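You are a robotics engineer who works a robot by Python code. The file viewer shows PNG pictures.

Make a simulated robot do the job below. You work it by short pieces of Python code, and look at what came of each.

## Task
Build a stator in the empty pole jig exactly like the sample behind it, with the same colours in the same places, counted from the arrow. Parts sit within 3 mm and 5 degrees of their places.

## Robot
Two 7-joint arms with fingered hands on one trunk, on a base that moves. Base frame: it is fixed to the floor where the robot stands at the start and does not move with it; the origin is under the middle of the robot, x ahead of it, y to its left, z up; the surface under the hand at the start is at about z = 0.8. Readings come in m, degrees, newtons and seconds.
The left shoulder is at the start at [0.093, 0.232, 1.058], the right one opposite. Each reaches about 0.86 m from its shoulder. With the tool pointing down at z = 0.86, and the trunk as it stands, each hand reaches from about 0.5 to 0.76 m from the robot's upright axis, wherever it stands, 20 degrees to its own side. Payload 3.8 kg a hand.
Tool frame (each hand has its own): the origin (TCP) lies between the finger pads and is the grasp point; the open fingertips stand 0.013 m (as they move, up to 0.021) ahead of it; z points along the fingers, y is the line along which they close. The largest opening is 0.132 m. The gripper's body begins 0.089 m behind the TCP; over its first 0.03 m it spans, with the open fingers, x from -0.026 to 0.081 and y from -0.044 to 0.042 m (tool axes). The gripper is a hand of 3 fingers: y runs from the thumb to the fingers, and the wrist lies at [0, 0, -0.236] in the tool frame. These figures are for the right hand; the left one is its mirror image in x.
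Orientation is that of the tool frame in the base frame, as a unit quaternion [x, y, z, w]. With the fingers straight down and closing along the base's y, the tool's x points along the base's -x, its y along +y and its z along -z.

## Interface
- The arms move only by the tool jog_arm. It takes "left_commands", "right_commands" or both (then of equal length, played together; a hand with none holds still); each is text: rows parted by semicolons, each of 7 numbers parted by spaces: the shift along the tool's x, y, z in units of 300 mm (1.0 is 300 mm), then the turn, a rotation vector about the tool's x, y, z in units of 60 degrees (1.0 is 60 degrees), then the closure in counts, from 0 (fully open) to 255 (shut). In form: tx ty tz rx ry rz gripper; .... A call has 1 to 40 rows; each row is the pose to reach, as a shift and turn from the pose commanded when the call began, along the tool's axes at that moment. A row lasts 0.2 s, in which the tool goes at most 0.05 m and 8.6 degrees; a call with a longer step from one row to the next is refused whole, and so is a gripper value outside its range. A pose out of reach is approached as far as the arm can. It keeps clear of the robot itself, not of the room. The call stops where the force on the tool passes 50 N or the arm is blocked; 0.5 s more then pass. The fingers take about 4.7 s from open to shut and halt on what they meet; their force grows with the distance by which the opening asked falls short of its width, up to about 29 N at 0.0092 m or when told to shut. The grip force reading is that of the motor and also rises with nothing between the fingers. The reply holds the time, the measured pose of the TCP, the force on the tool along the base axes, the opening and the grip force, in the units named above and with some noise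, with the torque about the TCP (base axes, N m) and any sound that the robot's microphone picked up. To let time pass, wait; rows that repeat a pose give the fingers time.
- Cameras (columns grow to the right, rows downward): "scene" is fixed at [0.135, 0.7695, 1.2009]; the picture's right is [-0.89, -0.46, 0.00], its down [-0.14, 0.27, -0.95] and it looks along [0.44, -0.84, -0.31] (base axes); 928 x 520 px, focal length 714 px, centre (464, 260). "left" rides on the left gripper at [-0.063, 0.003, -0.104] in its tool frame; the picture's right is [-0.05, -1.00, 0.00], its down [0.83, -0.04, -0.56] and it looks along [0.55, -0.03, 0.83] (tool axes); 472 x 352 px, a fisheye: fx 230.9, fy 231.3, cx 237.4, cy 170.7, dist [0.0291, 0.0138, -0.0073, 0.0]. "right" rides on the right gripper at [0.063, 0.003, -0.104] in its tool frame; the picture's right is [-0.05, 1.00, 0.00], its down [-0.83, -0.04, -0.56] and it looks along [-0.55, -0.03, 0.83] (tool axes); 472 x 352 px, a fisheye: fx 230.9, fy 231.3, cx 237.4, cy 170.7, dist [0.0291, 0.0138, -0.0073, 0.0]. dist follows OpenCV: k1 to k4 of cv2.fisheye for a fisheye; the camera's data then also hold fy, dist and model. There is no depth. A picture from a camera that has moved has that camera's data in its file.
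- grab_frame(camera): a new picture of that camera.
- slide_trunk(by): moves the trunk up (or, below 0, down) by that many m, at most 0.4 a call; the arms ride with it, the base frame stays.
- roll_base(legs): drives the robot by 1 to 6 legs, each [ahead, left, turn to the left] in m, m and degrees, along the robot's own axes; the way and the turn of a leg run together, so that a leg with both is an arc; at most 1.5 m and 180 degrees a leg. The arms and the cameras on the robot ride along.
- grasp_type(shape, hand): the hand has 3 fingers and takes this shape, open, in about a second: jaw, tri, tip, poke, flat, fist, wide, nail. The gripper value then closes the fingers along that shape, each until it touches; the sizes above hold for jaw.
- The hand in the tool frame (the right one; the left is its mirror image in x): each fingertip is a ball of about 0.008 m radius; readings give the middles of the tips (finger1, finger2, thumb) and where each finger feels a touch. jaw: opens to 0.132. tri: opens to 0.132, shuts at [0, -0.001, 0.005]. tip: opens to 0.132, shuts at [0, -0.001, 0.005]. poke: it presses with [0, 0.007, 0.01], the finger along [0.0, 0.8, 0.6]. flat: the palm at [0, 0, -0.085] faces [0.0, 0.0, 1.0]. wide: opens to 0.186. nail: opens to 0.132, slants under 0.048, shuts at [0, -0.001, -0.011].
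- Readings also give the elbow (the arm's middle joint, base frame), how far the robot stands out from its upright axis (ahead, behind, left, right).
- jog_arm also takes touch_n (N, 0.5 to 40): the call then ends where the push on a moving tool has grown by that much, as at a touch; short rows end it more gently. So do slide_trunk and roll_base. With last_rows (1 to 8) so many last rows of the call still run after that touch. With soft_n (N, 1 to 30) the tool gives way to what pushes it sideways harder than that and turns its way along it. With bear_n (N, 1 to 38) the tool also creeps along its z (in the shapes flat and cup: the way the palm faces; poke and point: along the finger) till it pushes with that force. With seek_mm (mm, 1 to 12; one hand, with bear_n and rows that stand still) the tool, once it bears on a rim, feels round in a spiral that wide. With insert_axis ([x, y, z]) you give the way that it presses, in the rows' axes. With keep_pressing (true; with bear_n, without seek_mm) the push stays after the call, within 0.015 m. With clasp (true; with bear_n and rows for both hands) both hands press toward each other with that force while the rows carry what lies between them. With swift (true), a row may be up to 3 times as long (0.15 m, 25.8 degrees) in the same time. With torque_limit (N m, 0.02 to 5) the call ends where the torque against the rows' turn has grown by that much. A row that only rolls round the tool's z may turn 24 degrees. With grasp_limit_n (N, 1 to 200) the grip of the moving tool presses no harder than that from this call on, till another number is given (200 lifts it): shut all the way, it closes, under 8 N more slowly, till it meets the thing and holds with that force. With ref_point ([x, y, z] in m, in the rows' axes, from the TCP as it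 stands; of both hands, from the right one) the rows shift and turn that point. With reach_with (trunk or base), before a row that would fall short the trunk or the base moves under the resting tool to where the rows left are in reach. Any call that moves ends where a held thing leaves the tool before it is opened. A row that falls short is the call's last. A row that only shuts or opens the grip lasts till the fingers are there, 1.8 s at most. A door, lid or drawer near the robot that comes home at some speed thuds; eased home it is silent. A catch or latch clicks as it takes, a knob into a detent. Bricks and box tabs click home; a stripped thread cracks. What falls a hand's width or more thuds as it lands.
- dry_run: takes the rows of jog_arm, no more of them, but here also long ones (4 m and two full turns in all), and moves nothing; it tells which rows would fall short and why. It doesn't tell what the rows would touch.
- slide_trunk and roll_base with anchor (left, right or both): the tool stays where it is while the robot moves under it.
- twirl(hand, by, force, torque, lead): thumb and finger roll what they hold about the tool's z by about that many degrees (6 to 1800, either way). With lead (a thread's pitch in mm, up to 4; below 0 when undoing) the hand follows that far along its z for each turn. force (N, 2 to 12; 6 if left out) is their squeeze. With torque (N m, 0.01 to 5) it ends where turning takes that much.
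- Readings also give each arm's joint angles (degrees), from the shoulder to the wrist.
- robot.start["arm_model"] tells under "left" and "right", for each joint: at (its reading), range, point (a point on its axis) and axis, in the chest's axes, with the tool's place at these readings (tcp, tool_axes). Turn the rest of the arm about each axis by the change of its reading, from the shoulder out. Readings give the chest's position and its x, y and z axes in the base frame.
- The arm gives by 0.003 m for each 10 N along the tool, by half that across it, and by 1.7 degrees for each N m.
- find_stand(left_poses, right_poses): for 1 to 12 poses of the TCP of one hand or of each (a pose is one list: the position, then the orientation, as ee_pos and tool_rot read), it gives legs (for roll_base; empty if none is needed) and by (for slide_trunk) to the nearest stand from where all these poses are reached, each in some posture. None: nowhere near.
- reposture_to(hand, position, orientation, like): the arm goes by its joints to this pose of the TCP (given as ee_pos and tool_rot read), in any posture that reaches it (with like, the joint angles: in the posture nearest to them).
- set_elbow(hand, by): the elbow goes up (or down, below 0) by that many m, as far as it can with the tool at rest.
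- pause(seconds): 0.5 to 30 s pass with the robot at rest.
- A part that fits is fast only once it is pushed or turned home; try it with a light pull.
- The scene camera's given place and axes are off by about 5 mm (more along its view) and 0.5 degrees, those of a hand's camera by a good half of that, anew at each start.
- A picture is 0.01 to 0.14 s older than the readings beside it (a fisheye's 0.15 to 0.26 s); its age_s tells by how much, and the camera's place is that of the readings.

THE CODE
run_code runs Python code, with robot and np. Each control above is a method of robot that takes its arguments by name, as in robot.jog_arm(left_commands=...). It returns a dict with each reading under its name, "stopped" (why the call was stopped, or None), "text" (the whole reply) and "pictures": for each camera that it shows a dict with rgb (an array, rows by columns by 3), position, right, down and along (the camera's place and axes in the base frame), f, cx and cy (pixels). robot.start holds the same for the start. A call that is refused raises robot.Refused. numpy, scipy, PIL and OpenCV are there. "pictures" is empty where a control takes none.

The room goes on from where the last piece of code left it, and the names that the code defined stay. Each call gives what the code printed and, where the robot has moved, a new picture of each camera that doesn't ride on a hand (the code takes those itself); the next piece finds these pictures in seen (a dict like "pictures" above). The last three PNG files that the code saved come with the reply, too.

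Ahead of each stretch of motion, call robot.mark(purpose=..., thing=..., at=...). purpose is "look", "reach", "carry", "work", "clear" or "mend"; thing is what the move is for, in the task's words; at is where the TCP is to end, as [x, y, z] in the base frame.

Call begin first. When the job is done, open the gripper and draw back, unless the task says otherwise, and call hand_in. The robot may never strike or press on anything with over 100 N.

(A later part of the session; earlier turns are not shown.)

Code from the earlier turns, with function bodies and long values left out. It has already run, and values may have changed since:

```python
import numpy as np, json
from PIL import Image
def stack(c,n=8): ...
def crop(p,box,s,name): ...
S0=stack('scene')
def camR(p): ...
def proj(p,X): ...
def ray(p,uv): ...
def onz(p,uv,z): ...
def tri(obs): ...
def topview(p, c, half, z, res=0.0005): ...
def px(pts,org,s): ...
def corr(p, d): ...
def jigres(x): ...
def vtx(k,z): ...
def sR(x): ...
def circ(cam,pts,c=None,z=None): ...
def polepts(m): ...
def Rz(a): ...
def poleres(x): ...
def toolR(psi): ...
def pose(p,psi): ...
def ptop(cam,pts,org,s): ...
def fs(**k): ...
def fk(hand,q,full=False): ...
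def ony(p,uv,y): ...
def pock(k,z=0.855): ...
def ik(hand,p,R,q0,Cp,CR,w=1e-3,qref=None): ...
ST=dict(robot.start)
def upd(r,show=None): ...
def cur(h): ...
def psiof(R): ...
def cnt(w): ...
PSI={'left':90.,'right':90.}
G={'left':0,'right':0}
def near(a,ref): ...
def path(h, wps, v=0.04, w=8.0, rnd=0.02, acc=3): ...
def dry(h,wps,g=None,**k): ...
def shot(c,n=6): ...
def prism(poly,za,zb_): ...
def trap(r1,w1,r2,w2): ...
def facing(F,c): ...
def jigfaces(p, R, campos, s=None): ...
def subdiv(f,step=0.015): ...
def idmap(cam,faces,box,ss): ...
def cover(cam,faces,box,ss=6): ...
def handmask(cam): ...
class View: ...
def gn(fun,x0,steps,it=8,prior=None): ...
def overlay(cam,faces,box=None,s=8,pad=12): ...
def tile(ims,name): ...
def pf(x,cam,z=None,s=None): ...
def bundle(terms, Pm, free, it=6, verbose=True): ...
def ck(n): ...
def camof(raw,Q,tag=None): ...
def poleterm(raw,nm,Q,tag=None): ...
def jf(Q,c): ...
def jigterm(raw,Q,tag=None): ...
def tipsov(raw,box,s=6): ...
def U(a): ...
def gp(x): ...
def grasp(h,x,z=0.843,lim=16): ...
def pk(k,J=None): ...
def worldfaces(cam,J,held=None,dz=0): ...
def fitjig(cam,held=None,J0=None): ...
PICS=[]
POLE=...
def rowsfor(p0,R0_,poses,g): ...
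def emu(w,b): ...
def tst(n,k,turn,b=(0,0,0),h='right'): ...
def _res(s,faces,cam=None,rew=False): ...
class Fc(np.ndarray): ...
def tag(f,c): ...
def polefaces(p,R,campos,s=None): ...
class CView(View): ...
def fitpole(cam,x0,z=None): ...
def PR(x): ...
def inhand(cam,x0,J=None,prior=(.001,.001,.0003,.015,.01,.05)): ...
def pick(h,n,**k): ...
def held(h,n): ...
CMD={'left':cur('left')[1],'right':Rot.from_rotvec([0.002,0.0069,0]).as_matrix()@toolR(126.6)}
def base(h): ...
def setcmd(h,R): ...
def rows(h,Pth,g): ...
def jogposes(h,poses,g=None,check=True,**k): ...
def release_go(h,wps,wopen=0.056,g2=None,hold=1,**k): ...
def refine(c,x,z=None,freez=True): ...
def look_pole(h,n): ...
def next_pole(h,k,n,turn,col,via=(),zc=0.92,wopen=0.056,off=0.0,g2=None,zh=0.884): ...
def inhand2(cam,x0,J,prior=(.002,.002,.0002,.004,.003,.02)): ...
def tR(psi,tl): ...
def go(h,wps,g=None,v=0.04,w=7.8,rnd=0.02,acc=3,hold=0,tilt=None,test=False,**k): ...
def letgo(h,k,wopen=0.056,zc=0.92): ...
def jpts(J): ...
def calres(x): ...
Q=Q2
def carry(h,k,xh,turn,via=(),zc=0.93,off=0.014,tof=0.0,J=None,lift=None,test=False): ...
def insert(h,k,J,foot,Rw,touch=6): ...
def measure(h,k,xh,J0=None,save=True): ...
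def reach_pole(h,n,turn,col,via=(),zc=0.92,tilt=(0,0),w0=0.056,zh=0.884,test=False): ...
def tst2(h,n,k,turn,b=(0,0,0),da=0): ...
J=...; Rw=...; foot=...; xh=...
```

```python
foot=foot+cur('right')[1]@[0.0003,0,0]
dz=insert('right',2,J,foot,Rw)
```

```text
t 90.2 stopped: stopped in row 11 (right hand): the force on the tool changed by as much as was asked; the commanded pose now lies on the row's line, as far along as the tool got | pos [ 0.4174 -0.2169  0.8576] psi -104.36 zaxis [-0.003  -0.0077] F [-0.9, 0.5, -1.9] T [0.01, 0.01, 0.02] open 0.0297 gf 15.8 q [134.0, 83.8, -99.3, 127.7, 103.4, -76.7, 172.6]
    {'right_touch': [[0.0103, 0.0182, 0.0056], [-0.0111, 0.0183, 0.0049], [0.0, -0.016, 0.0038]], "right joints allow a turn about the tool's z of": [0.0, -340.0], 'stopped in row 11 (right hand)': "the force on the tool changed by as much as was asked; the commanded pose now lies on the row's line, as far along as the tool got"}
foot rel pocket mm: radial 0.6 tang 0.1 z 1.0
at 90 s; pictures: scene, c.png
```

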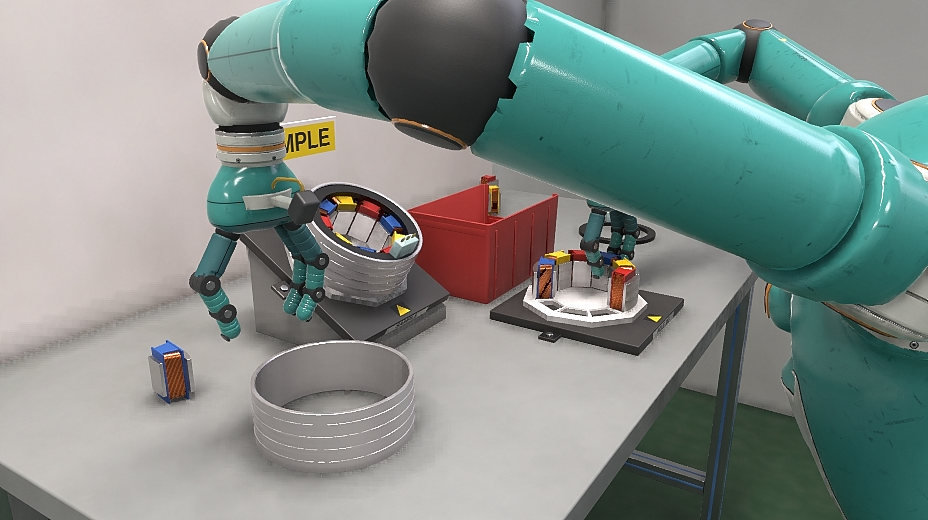

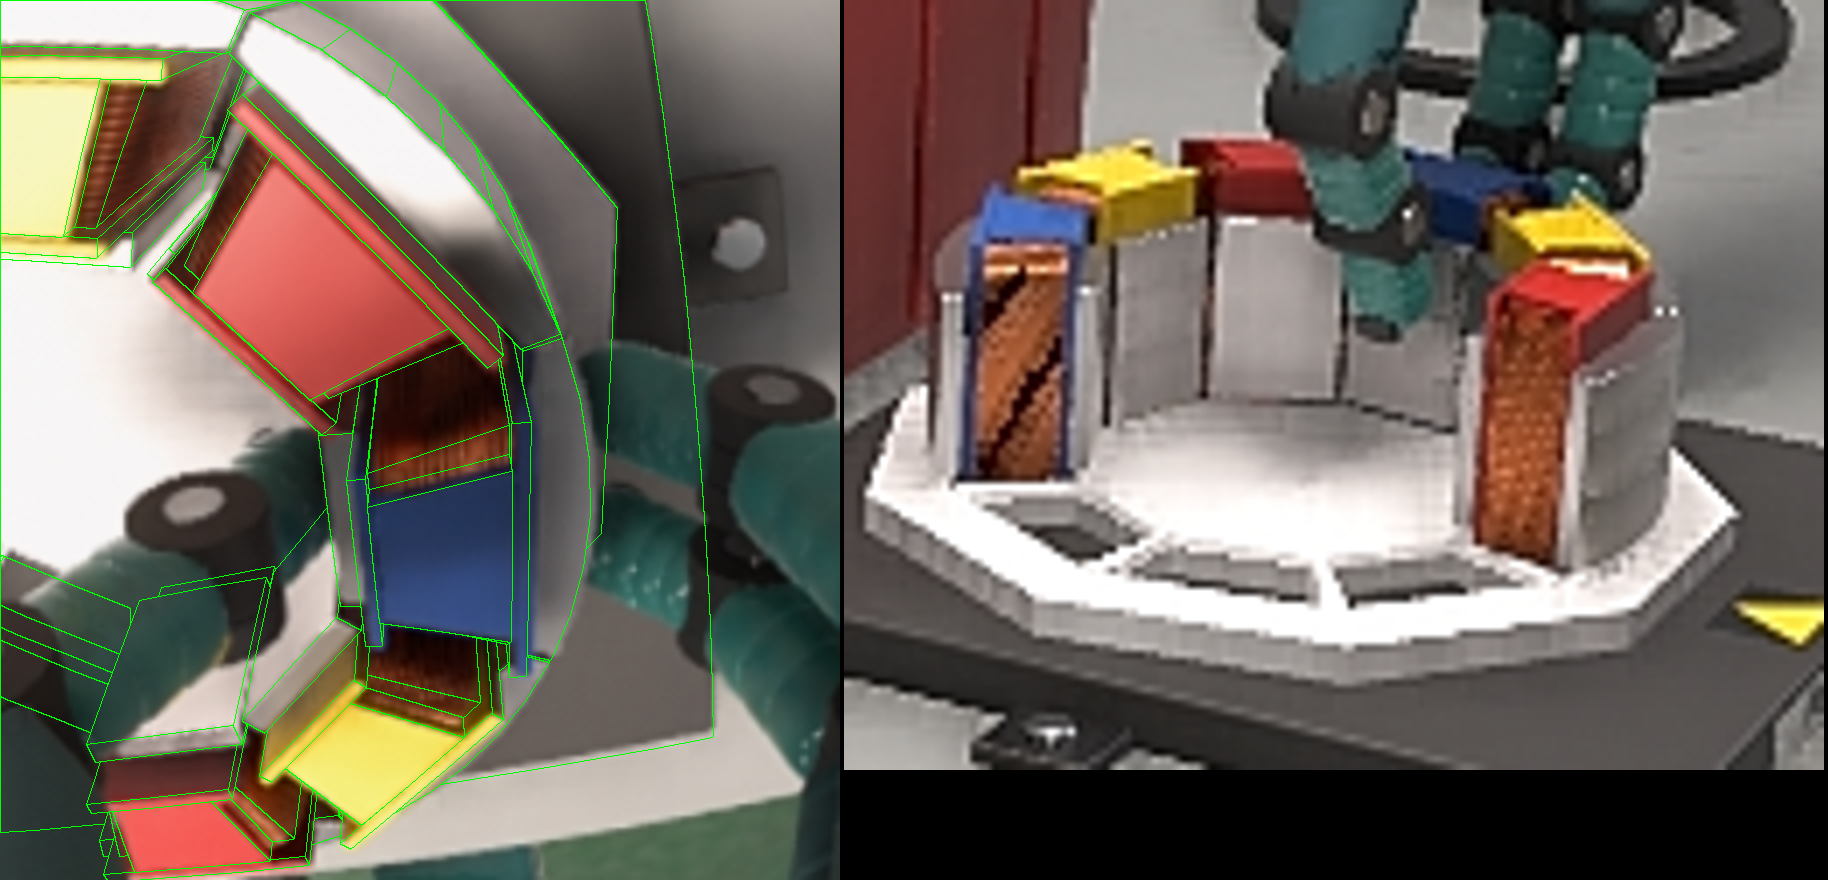

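```python
p=letgo('right',2)
robot.mark(purpose='reach',thing='far yellow pole',at=[0.54,-0.52,0.98])
go('right',[(p[0],p[1],0.925,PSI['right']),(0.46,-0.34,0.965,-35),(0.54,-0.52,0.98,55)],hold=2)
RF=shot('right'); PICS.append(RF); crop(RF,(0,0,472,352),3,'a.png')
for b_ in ((0.07,0,0),(0.08,0,0),(0.09,0,0)): tst2('left','BL',8,(255,135),b_)
```

```text
t 91.4 stopped: None | pos [ 0.4175 -0.217   0.8576] psi -104.36 zaxis [-0.003  -0.0077] F [0.5, -0.8, -0.7] T [-0.03, 0.0, 0.02] open 0.0549 gf 0.0 q [134.0, 83.7, -99.3, 127.7, 103.4, -76.7, 172.6]
    {'left_mean force': [-0.03, 0.2, 0.09], 'right_mean force': [0.02, -0.14, -0.04], "right joints allow a turn about the tool's z of": [0.0, -340.0]}
t 96.7 stopped: None | pos [ 0.5404 -0.5192  0.9803] psi 54.83 zaxis [-0.0007  0.0044] F [-0.1, 0.5, -0.2] T [0.03, -0.01, 0.02] open 0.0549 gf 0.0 q [130.1, 91.7, -90.3, 65.1, 103.8, -101.4, -53.1]
    {'left_mean force': [0.17, 0.09, -0.08], 'right_mean force': [-0.02, -0.48, 0.63], "right joints allow a turn about the tool's z of": [220.0, -120.0]}
BL 8 255 136 (0.07, 0, 0) 26 rows: every row is in reach
BL 8 255 136 (0.08, 0, 0) 25 rows: every row is in reach
BL 8 255 136 (0.09, 0, 0) 25 rows: every row is in reach
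at 97 s; pictures: scene, a.png
```

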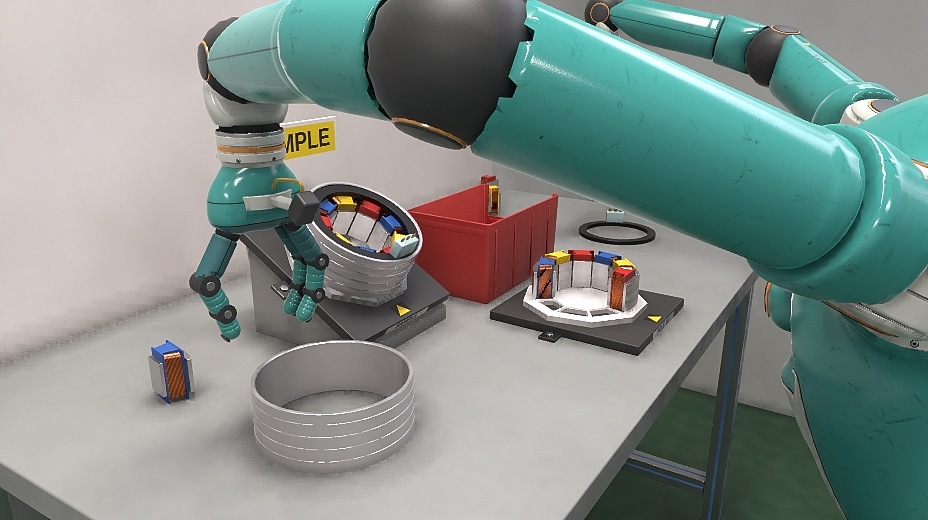

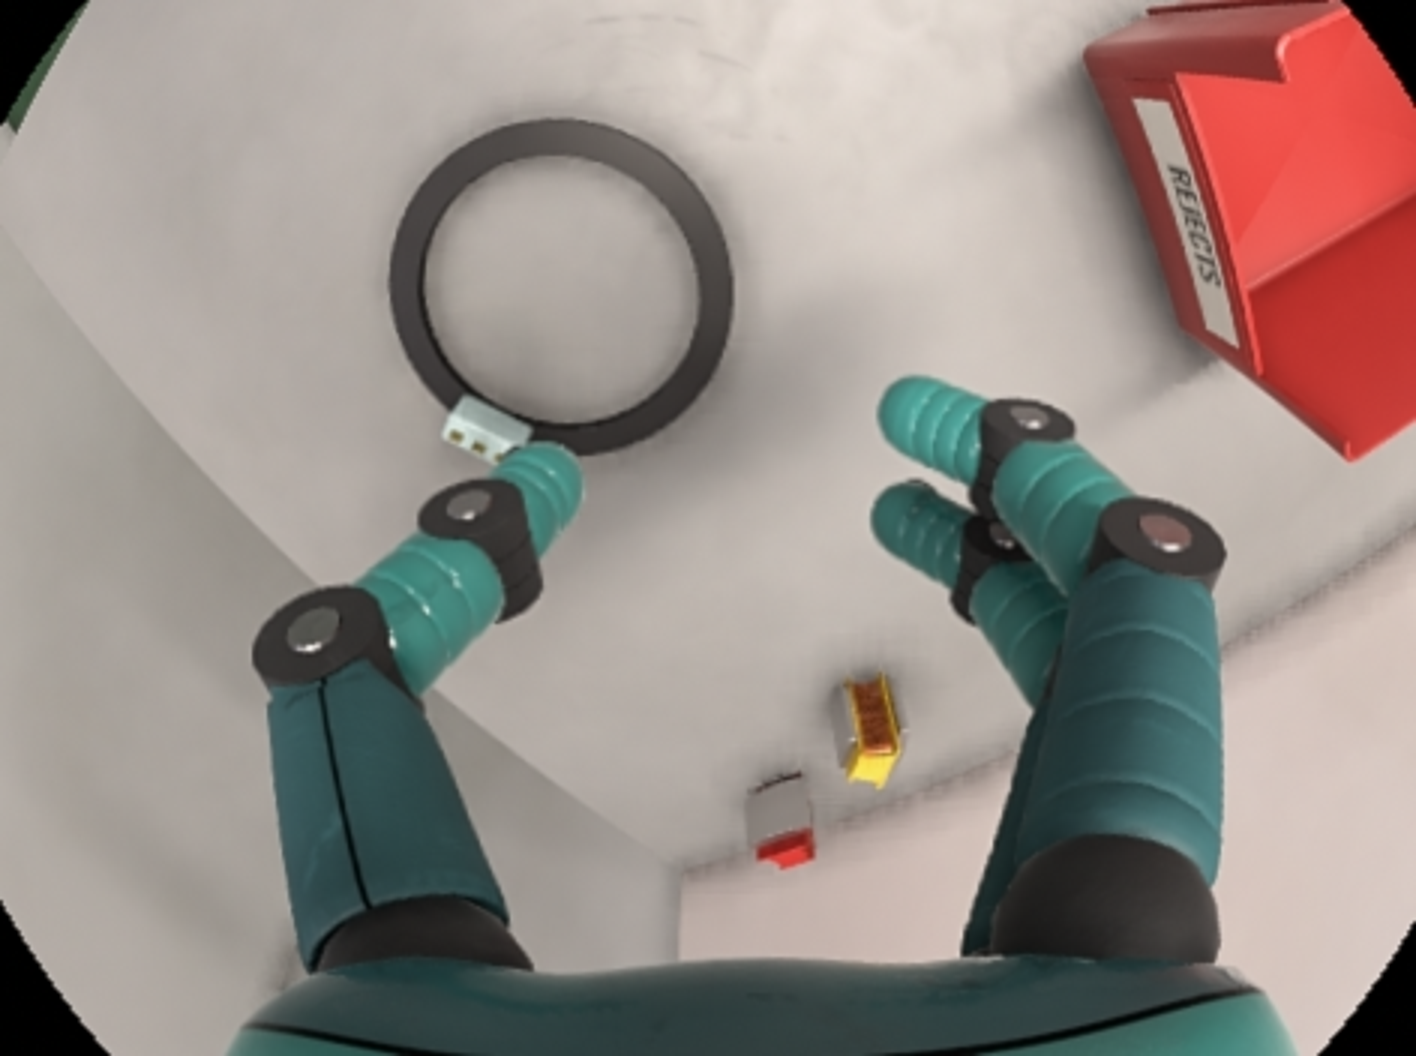

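```python
c=camof(RF,Q); ims=[]
print(onz(c,px([(790,855),(868,770)],(0,0),3),0.858))
for n,x0 in (('Y3',(0.795,-0.607,45)),('Y3',(0.795,-0.607,228)),('R3',(*onz(c,px((789,856),(0,0),3),0.858)[:2],165))):
    x,e=fitpole(c,x0); x4=refine(c,x,freez=False); print(n,x,e,x4); ims.append(overlay(c,pf(x4,c),s=10,pad=4))
tile(ims,'a.png'); crop(RF,(240,215,310,295),12,'b.png')
print('back wall',onz(c,px([(682,872),(1000,752),(1400,530)],(0,0),3),0.8))
```

```text
[[ 0.8447 -0.699   0.858 ]
 [ 0.7915 -0.6114  0.858 ]]
Y3 [ 0.7928 -0.609  43.2173] 5.886005090135271 [ 0.7929 -0.6092 44.0141  0.7998]
Y3 [  0.792   -0.6064 234.4098] 10.005715196077794 [  0.7927  -0.6068 234.867    0.7998]
R3 [  0.8485  -0.7016 178.9782] 6.578043088900152 [  0.8491  -0.7016 177.5214   0.7998]
back wall [[ 0.9049 -0.8438  0.8   ]
 [ 0.9202 -0.5614  0.8   ]
 [ 0.948  -0.2158  0.8   ]]
at 97 s; pictures: a.png, b.png
```

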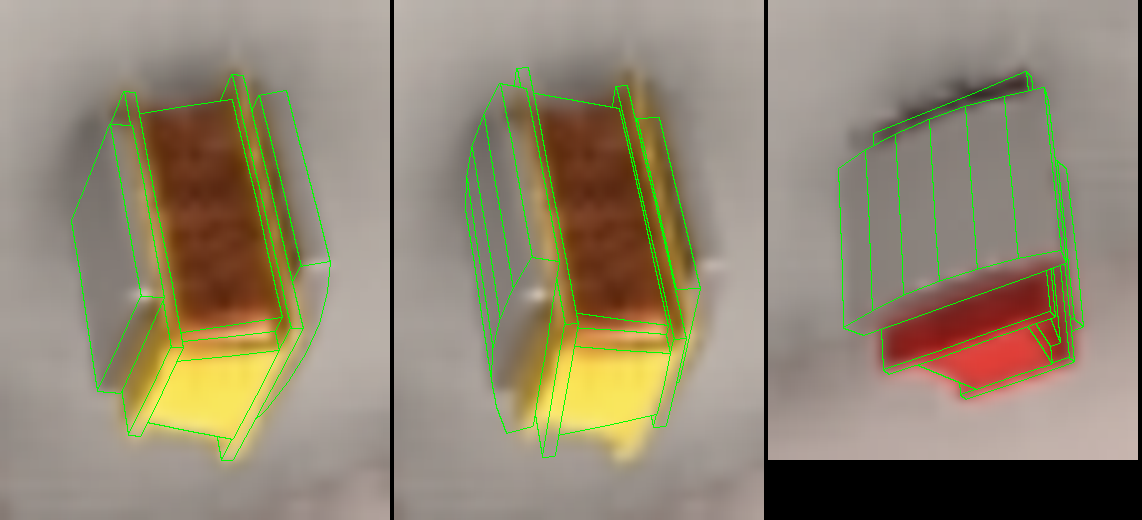

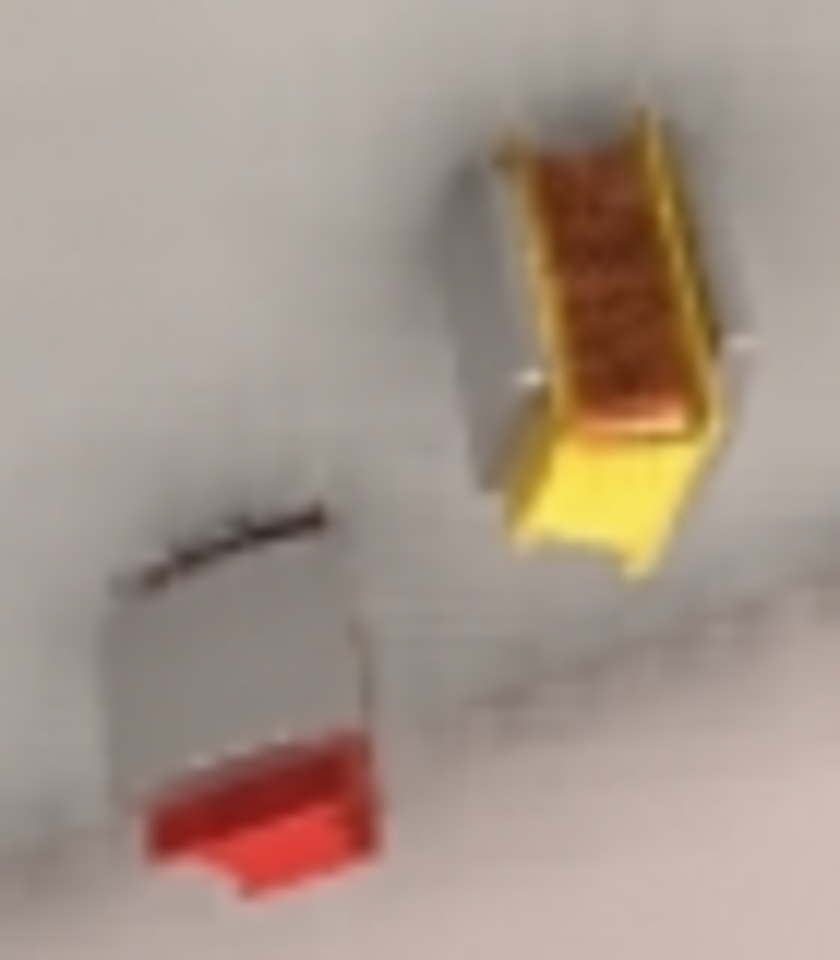

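```python
POLE['Y3']=np.array([0.7928,-0.6091,43.6]); POLE['R3']=np.array([0.8488,-0.7016,178.2])
g_=gp(POLE['BL'])
robot.mark(purpose='reach',thing='blue pole',at=[float(g_[0]),float(g_[1]),0.843])
def roll(legs,**k):
    R0_={h:cur(h)[1] for h in CMD}; h0=ST['robot x, y, heading'][2]
    r=upd(robot.roll_base(legs=legs,**k),'left'); dh=ST['robot x, y, heading'][2]-h0
    for h in CMD:
        if k.get('anchor') not in (h,'both'): CMD[h]=Rz(np.radians(dh))@CMD[h]; PSI[h]+=dh
        setcmd(h,CMD[h]); PSI[h]=near(psiof(cur(h)[1]),PSI[h])
    print(ST['robot x, y, heading'],ST['chest position'],ST['chest axes'],cur('right')[0],PSI); return r
r=roll([[0.075,0,0]])
if not r['stopped']:
    go('left',[(*g_,0.90,255),(*g_,0.884,255)],hold=2)
    x=look_pole('left','BL')
```

```text
t 98.3 stopped: None | pos [0.6733 0.2983 0.9285] psi -105.17 zaxis [ 0. -0.] F [0.4, -0.7, 0.3] T [0.0, -0.02, 0.0] open 0.0561 gf 0.1 q [139.4, 71.3, -107.7, 76.9, -65.0, 85.0, 104.0]
[0.0721, -0.0017, 0.0] [0.1208, 0.0005, 1.0448] [[0.871, 0.0, -0.4913], [0.0, 1.0, 0.0], [0.4913, 0.0, 0.871]] [ 0.6123 -0.518   0.9786] {'left': np.float64(254.82586185933485), 'right': np.float64(54.83351922866078)}
t 99.8 stopped: None | pos [0.7549 0.2926 0.8839] psi -105.17 zaxis [-0.002   0.0003] F [0.4, -0.4, -0.6] T [0.04, 0.0, -0.02] open 0.0561 gf 0.0 q [129.1, 53.8, -105.3, 45.4, -63.2, 85.7, 90.2]
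    {'left_mean force': [0.06, 0.27, -0.23], 'right_mean force': [0.12, 0.27, -0.21], "left joints allow a turn about the tool's z of": [260.0, -80.0]}
BL [  0.7523   0.2961 253.6848] z 0.7996017589181622 moved [-0.0037  0.0025 -1.2047] rms 5.4
at 100 s; pictures: scene, a.png
```

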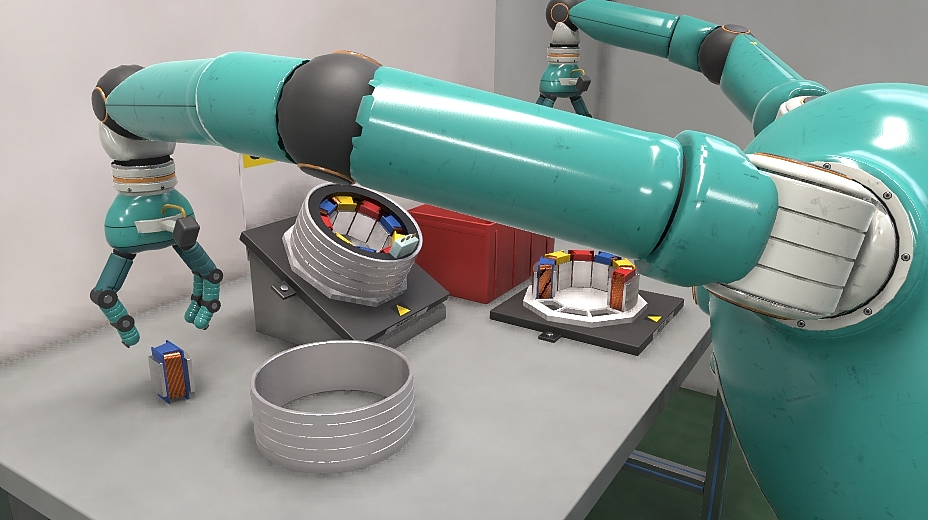

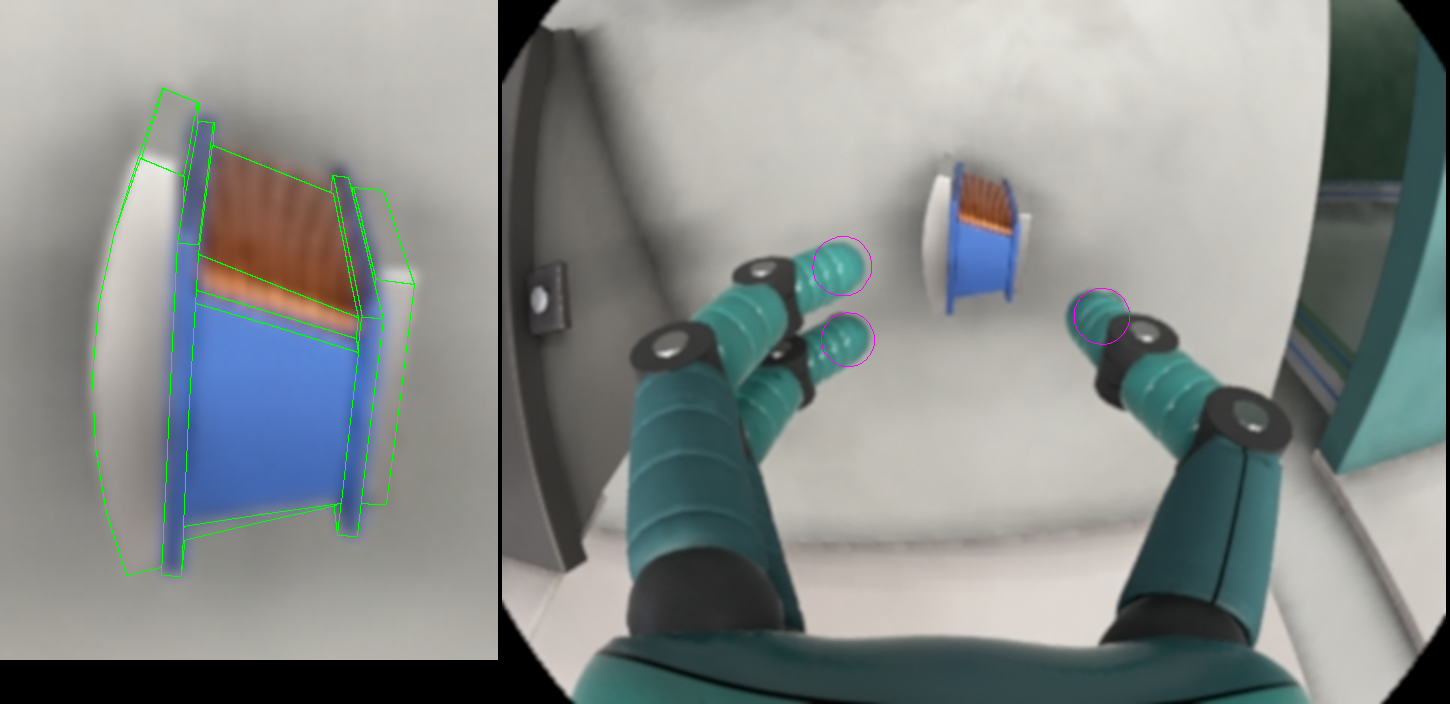

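```python
POLE['BL']=np.array([0.7517,0.2962,254.0])
xh=pick('left','BL')
if 0.026<ST['left_opening']<0.034:
    J,xh,d,foot,Rw=carry('left',8,xh,135,lift=(0.745,0.294,0.93,254),via=[(0.51,0.235,0.93,205)],off=0.012)
```

```text
t 102.9 stopped: None | pos [0.7515 0.2923 0.8439] psi -106.21 zaxis [-0.002   0.0003] F [0.1, -0.8, 0.0] T [-0.03, 0.0, -0.01] open 0.0299 gf 15.6 q [125.7, 55.0, -105.4, 49.7, -64.1, 80.9, 91.1]
    {'left_mean force': [0.09, -0.2, 0.08], 'left_touch': [[-0.0116, 0.0142, 0.0041], [0.0106, 0.0124, 0.0046], [-0.0001, -0.0208, 0.0039]], 'right_mean force': [-0.1, 0.04, 0.01], "left joints allow a turn about the tool's z of": [260.0, -80.0]}
shift [ 0.0007  0.0016 -0.4493] 
xh [-0.0007 -0.0056  0.0011  0.0003  0.002   0.0041] 
x6 [-0.0006 -0.0057  0.0013  0.01   -0.0056 -0.0039]
t 107.6 stopped: None | pos [ 0.3781 -0.1095  0.8731] psi 135.54 zaxis [-0.0018 -0.0008] F [-0.3, 0.1, -3.7] T [-0.01, -0.02, 0.0] open 0.0298 gf 16.1 q [145.7, 24.7, -89.4, 109.7, -68.1, 70.8, 66.0]
    {'left_mean force': [0.29, -0.36, -3.55], 'left_touch': [[-0.0111, 0.0122, 0.0047], [0.0111, 0.0126, 0.0054], [-0.0002, -0.022, 0.0036]], 'right_mean force': [-0.24, 0.19, 0.02], "left joints allow a turn about the tool's z of": [240.0, -120.0]}
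jig [ 0.4314 -0.1594 -4.3185  0.0012] 
inhand [-0.0006 -0.0056  0.0013  0.005   0.0034 -0.0003] 
       [-0.0012 -0.0057  0.0013  0.0048  0.0049 -0.0095] 
foot [ 0.3827 -0.1131  0.8288] tilt deg [0.072  0.4091] corr [ 0.0096 -0.0081 -0.1395] radial/tang mm -12.6 -0.9
at 108 s; pictures: scene, b.png, a.png
```

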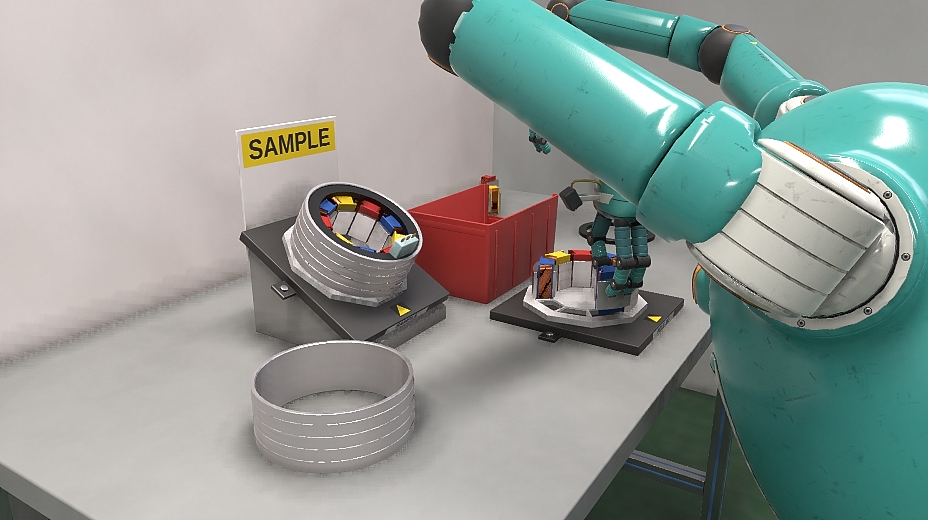

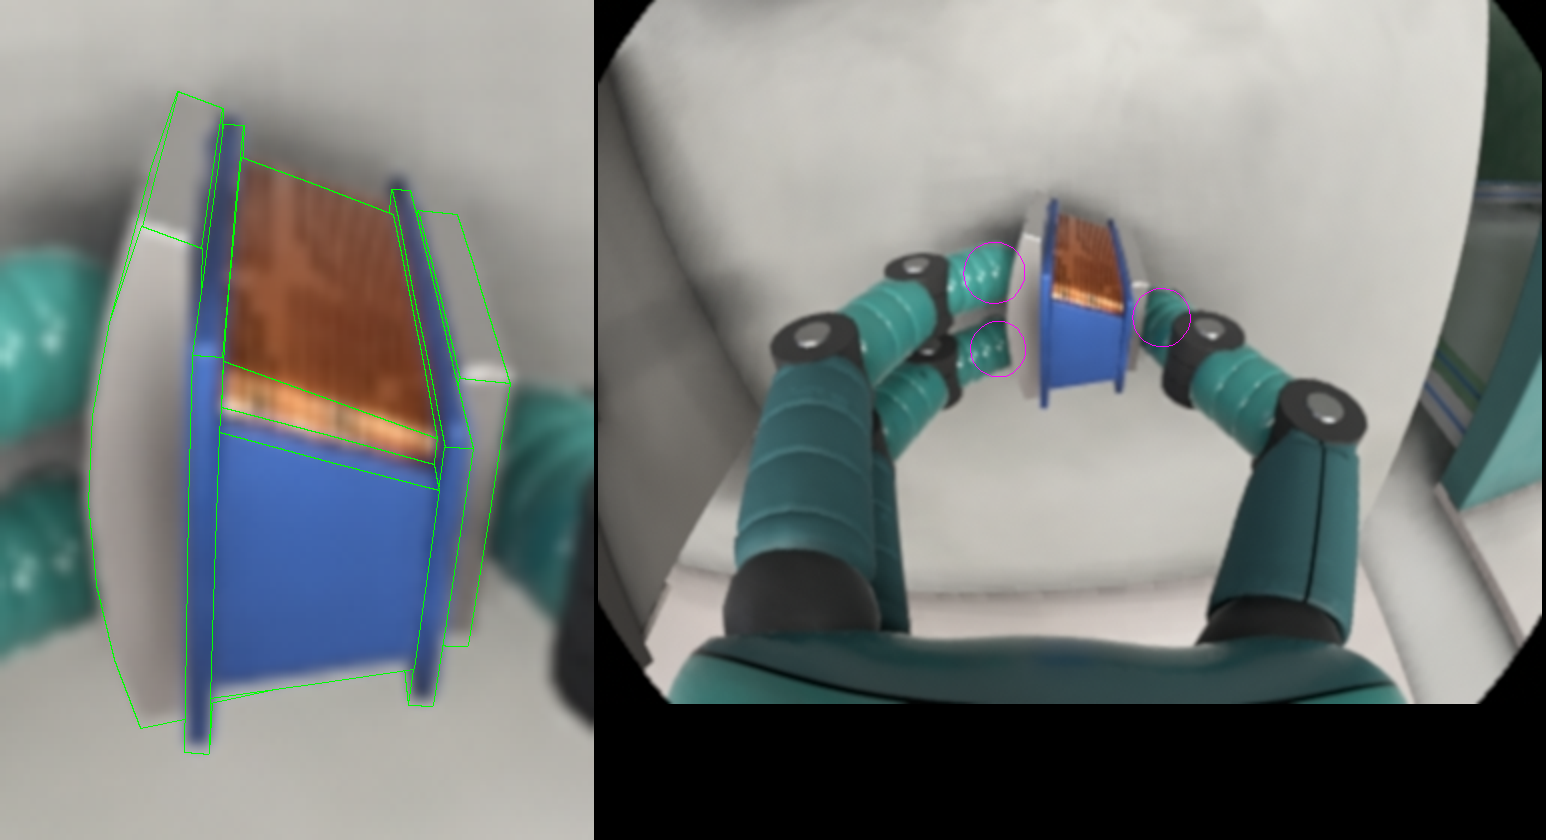

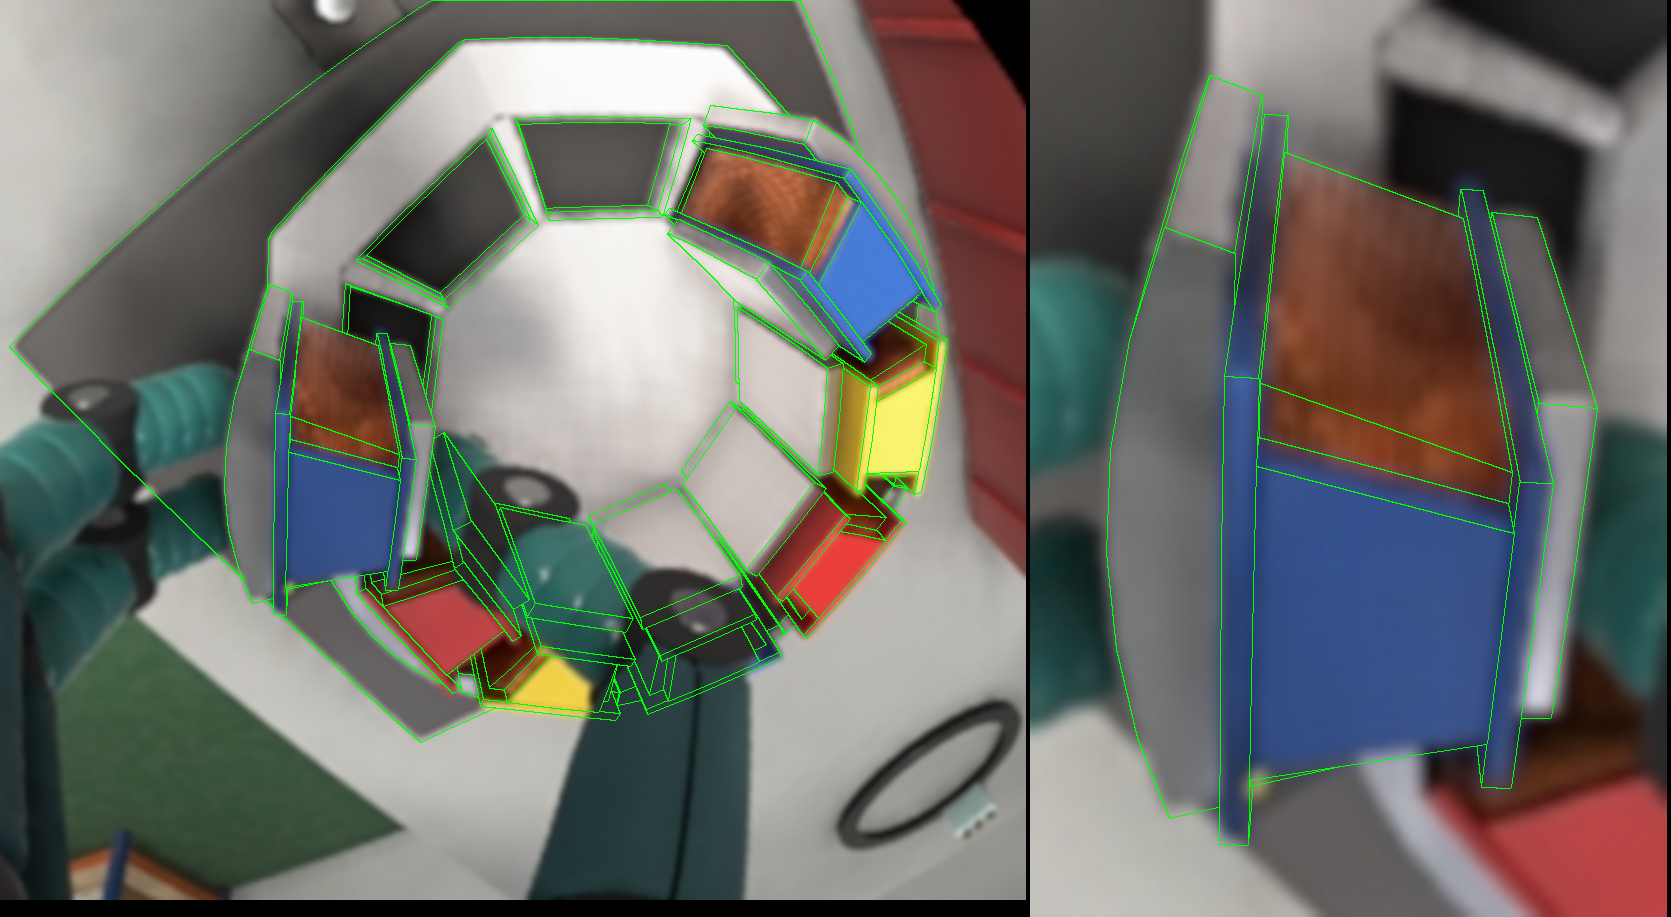

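```python
foot=foot+cur('left')[1]@[-0.0005,0,0]
dz=insert('left',8,J,foot,Rw)
```

```text
t 110.6 stopped: stopped in row 11 (left hand): the force on the tool changed by as much as was asked; the commanded pose now lies on the row's line, as far along as the tool got | pos [ 0.3879 -0.1202  0.858 ] psi 135.54 zaxis [ 0.0008 -0.0018] F [-1.2, -0.5, -0.8] T [0.04, 0.01, -0.01] open 0.0298 gf 15.9 q [144.1, 22.8, -90.7, 106.9, -69.8, 70.2, 64.9]
    {'left_touch': [[-0.0112, 0.014, 0.0056], [0.0114, 0.0128, 0.0051], [0.0002, -0.0205, 0.0034]], "left joints allow a turn about the tool's z of": [240.0, -120.0], 'stopped in row 11 (left hand)': "the force on the tool changed by as much as was asked; the commanded pose now lies on the row's line, as far along as the tool got"}
foot rel pocket mm: radial -2.0 tang 1.1 z 1.0
at 111 s; pictures: scene, c.png
```

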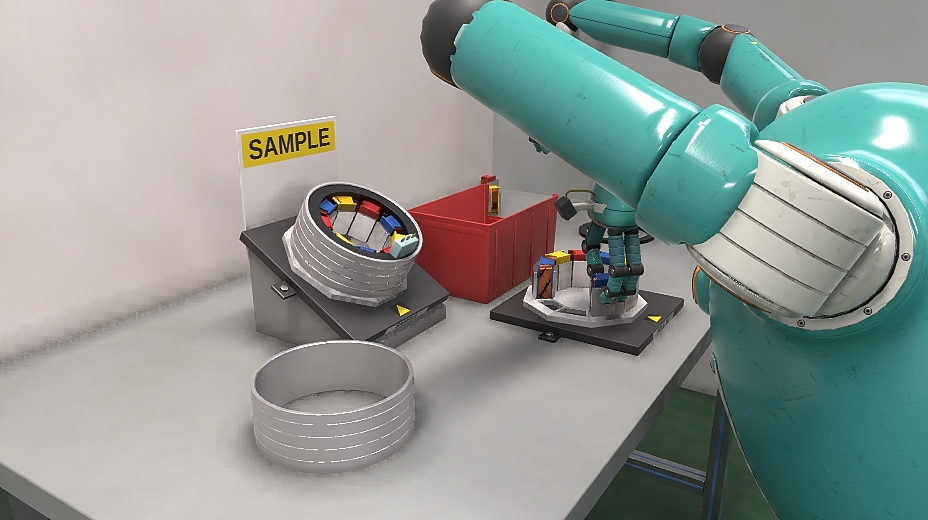

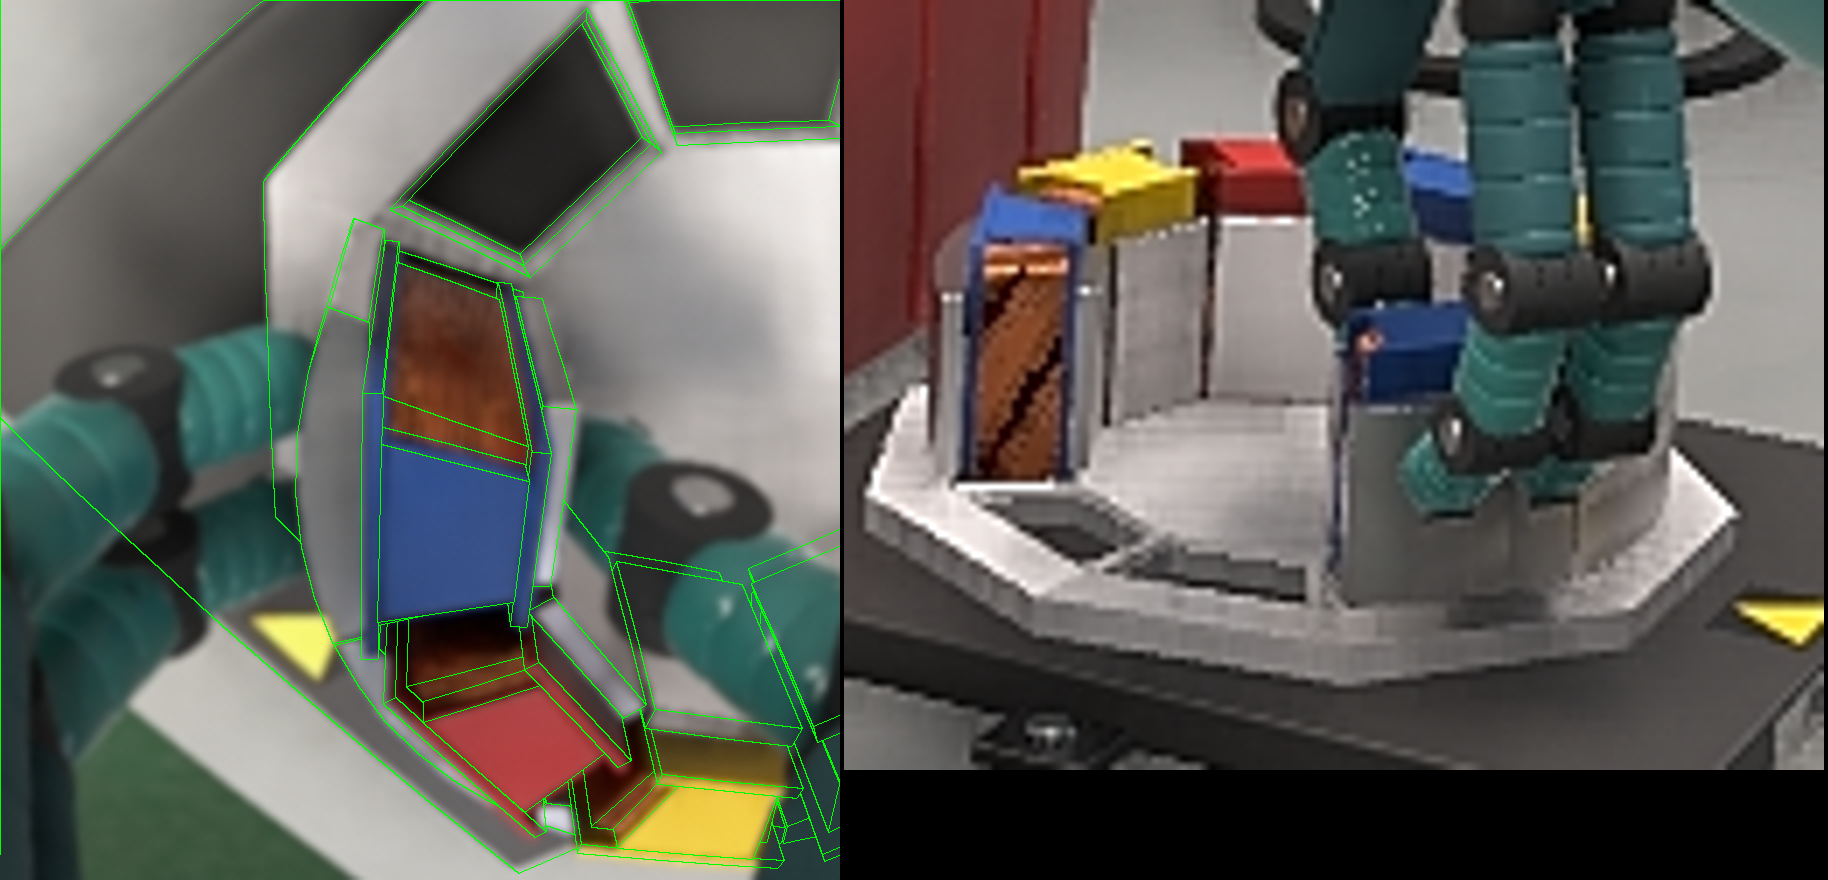

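```python
p=letgo('left',8)
robot.mark(purpose='clear',thing='blue pole',at=[0.47,0.19,0.95])
go('left',[(p[0],p[1],0.925,PSI['left']),(0.47,0.19,0.95,150)],hold=1)
robot.mark(purpose='reach',thing='far yellow pole',at=[0.795,-0.607,0.843])
r=upd(robot.slide_trunk(by=0.1,anchor='both'),'right'); print(r['text'])
S=shot('scene'); crop(S,(600,0,928,520),2,'a.png')
```

```text
t 112.0 stopped: None | pos [ 0.3888 -0.1206  0.8571] psi 135.54 zaxis [ 0.0008 -0.0018] F [-0.3, -0.1, 0.0] T [-0.01, 0.0, -0.01] open 0.056 gf 0.0 q [144.0, 22.8, -90.8, 107.0, -69.9, 70.1, 64.9]
    {'left_mean force': [-0.06, -0.17, -0.26], 'right_mean force': [-0.09, 0.21, 0.14], "left joints allow a turn about the tool's z of": [240.0, -120.0]}
t 115.1 stopped: None | pos [0.4688 0.1921 0.9512] psi 149.59 zaxis [0.0045 0.0003] F [0.1, 1.0, 0.4] T [-0.01, -0.03, -0.01] open 0.056 gf 0.1 q [141.5, 83.4, -88.9, 127.1, -64.4, 87.5, 41.6]
    {"left joints allow a turn about the tool's z of": [220.0, -130.0]}
t 117.2 stopped: None | pos [ 0.6122 -0.5196  0.9786] psi 54.83 zaxis [-0.0032  0.0031] F [0.6, 1.1, 0.0] T [-0.01, -0.02, -0.02] open 0.0549 gf 0.0 q [107.1, 82.3, -97.9, 61.7, 110.5, -84.3, -55.3]
clock: 117.2
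left_ee_pos: [0.4674, 0.1904, 0.9498]
left_tool_rot: [-0.5, 0.866, 0.0, 0.0]
left_contact_force: [-0.1, -0.3, -0.1]
left_torque: [0.02, -0.02, 0.0]
left_opening: 0.056
left_gripper_force: 0.0
left_shape: jaw
left_fingertips: [[-0.012, 0.037, 0.0056], [0.012, 0.0356, 0.0052], [-0.0003, -0.0368, 0.004]]
left_joint angles: [120.9, 74.2, -101.3, 124.6, -77.0, 70.9, 40.3]
left_elbow: [0.3462, 0.4491, 1.2778]
right_ee_pos: [0.6122, -0.5196, 0.9786]
right_tool_rot: [0.302, 0.953, 0.001, -0.002]
right_contact_force: [0.6, 1.1, 0.0]
right_torque: [-0.01, -0.02, -0.02]
right_opening: 0.0549
right_gripper_force: 0.0
right_shape: jaw
right_fingertips: [[0.0118, 0.036, 0.0049], [-0.0121, 0.0357, 0.0052], [0.0006, -0.0377, 0.0044]]
right_joint angles: [107.1, 82.3, -97.9, 61.7, 110.5, -84.3, -55.3]
right_elbow: [0.3175, -0.4864, 1.2355]
trunk travel left (down, up): [-0.446, 0.036]
robot x, y, heading: [0.0723, -0.0017, 0.0]
stands out: [0.596, 0.28, 0.523, 0.584]
chest position: [0.0865, -0.0002, 1.1486]
chest axes: [[0.9583, 0.0, -0.2858], [0.0, 1.0, 0.0], [0.2858, 0.0, 0.9583]]
at 117 s; pictures: scene, a.png
```

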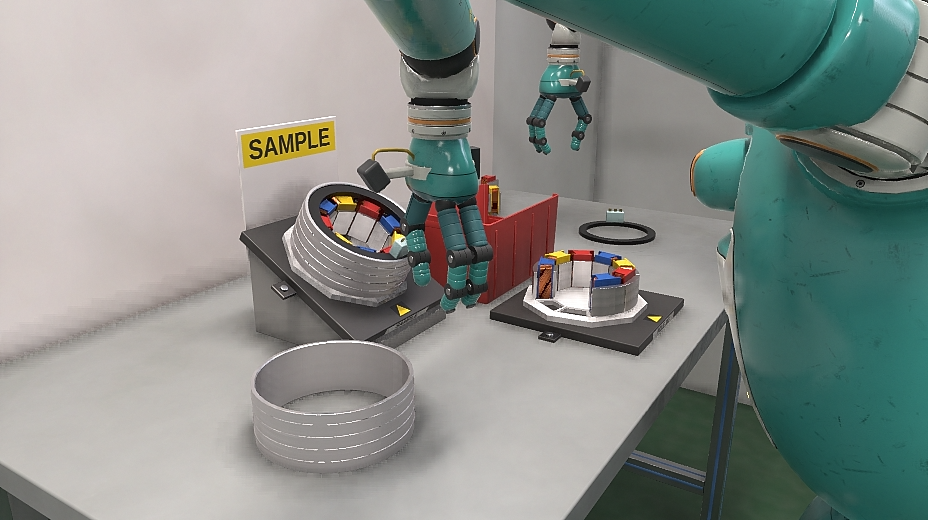

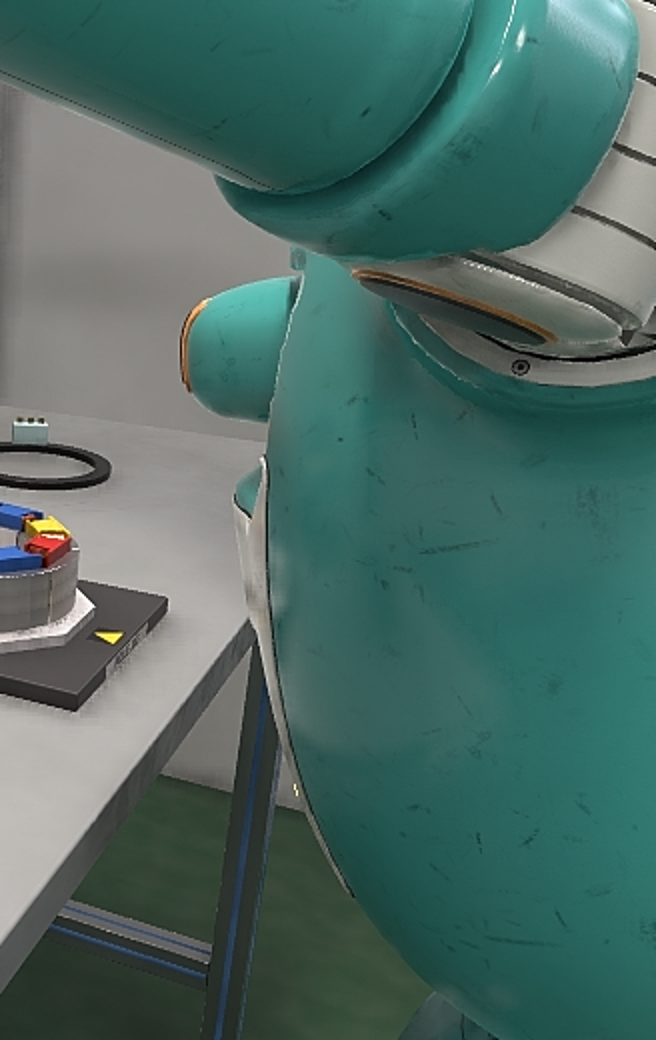

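```python
cS=camof(S,Q)
print(ony(cS,[(600+u/2,v/2) for u,v in [(235,500),(262,650),(290,790),(350,895),(440,990)]],0.0))
iR2=[i for i,p_ in enumerate(PICS) if abs(p_['tcp'][0][1]+0.633)<0.002][0]; c=camof(PICS[iR2],Q)
print('shelf',onz(c,[((1310-490)/2,430/2),((1393-490)/2,368/2)],0.0))
c=camof(RF,Q); print('panel corner',[tri([(c,(227,v)),(camof(S0,Q),(494,w))]) for v,w in ((292,186),(315,140))])
Image.fromarray(topview(c,(0.85,-0.68),0.2,0.80,0.0005)).save('a.png')
for h in CMD: setcmd(h,CMD[h])
def emu2(w,b):
    b0=ST['robot x, y, heading']; q_=Rz(np.radians(b0[2]-b[2]))@(np.array(w[:3])-[b[0],b[1],0])+[b0[0],b0[1],0]; return (*q_,w[3]-b[2]+b0[2])
def dryposes(h,W,b):
    poses=[]
    for w in W: e=emu2(w,b); poses.append((e[:3],tR(e[3],(w[4],0))))
    print(b,robot.dry_run(**{h+'_commands':rowsfor(*base(h),poses,G[h])})['text'].split('\n')[0])
y=POLE['Y3']; r3=POLE['R3']; p7=pk(7); p6=pk(6)
W=[(*y[:2],0.9,43.6,0),(*y[:2],0.843,43.6,0),(*y[:2],0.92,43.6,0),(0.52,-0.44,0.93,70,0),(0.43,-0.3,0.93,85,0),(p7[0],p7[1]+.025,0.93,95.6,0),(*p7[:2],0.855,95.6,0),(*p7[:2],0.93,95.6,0),(0.48,-0.42,0.94,130,0),(0.7,-0.62,0.92,165,4),(0.845,-0.7016,0.89,178,8),(0.846,-0.7016,0.843,178,8),(0.82,-0.69,0.9,175,8),(0.52,-0.44,0.93,130,8),(0.43,-0.3,0.93,90,8),(p6[0]+.012,p6[1]+.02,0.93,55.6,8),(*p6[:2],0.855,55.6,5)]
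for b_ in ((0.095,-0.43,32),(0.08,-0.45,32),(0.095,-0.40,25),(0.06,-0.45,35),(0.09,-0.42,20)): dryposes('right',W,b_)
```

```text
[[0.2337 0.     0.9676]
 [0.2104 0.     0.8856]
 [0.1864 0.     0.8062]
 [0.1482 0.     0.7508]
 [0.0966 0.     0.7066]]
shelf [[-1.2338 -1.0295  0.    ]
 [-1.1986 -1.4317  0.    ]]
panel corner [(array([ 0.9024, -0.8425,  0.8041]), [array([-0.5, -0.9]), array([-0.6, -0.8])]), (array([ 0.8716, -0.801 ,  0.9093]), [array([3.7, 8.4]), array([4.1, 7.2])])]
(0.095, -0.43, 32) every row is in reach
(0.08, -0.45, 32) every row is in reach
(0.095, -0.4, 25) right hand would fall short: row 6, 7, 8 (row 6: the arm would meet the other arm; short by 0.033 m and 2.0 degrees; another posture of the arm reaches the last pose; with reach_with the robot looks for a place from which the rows are in reach)
(0.06, -0.45, 35) every row is in reach
(0.09, -0.42, 20) right hand would fall short: row 6, 7, 8, 9, 17 (row 6: the arm would meet the other arm; short by 0.093 m and 4.0 degrees; the last pose is in reach with the trunk moved by -0.25 m; with reach_with the robot looks for a place from which the rows are in reach)
at 117 s; pictures: scene, a.png
```

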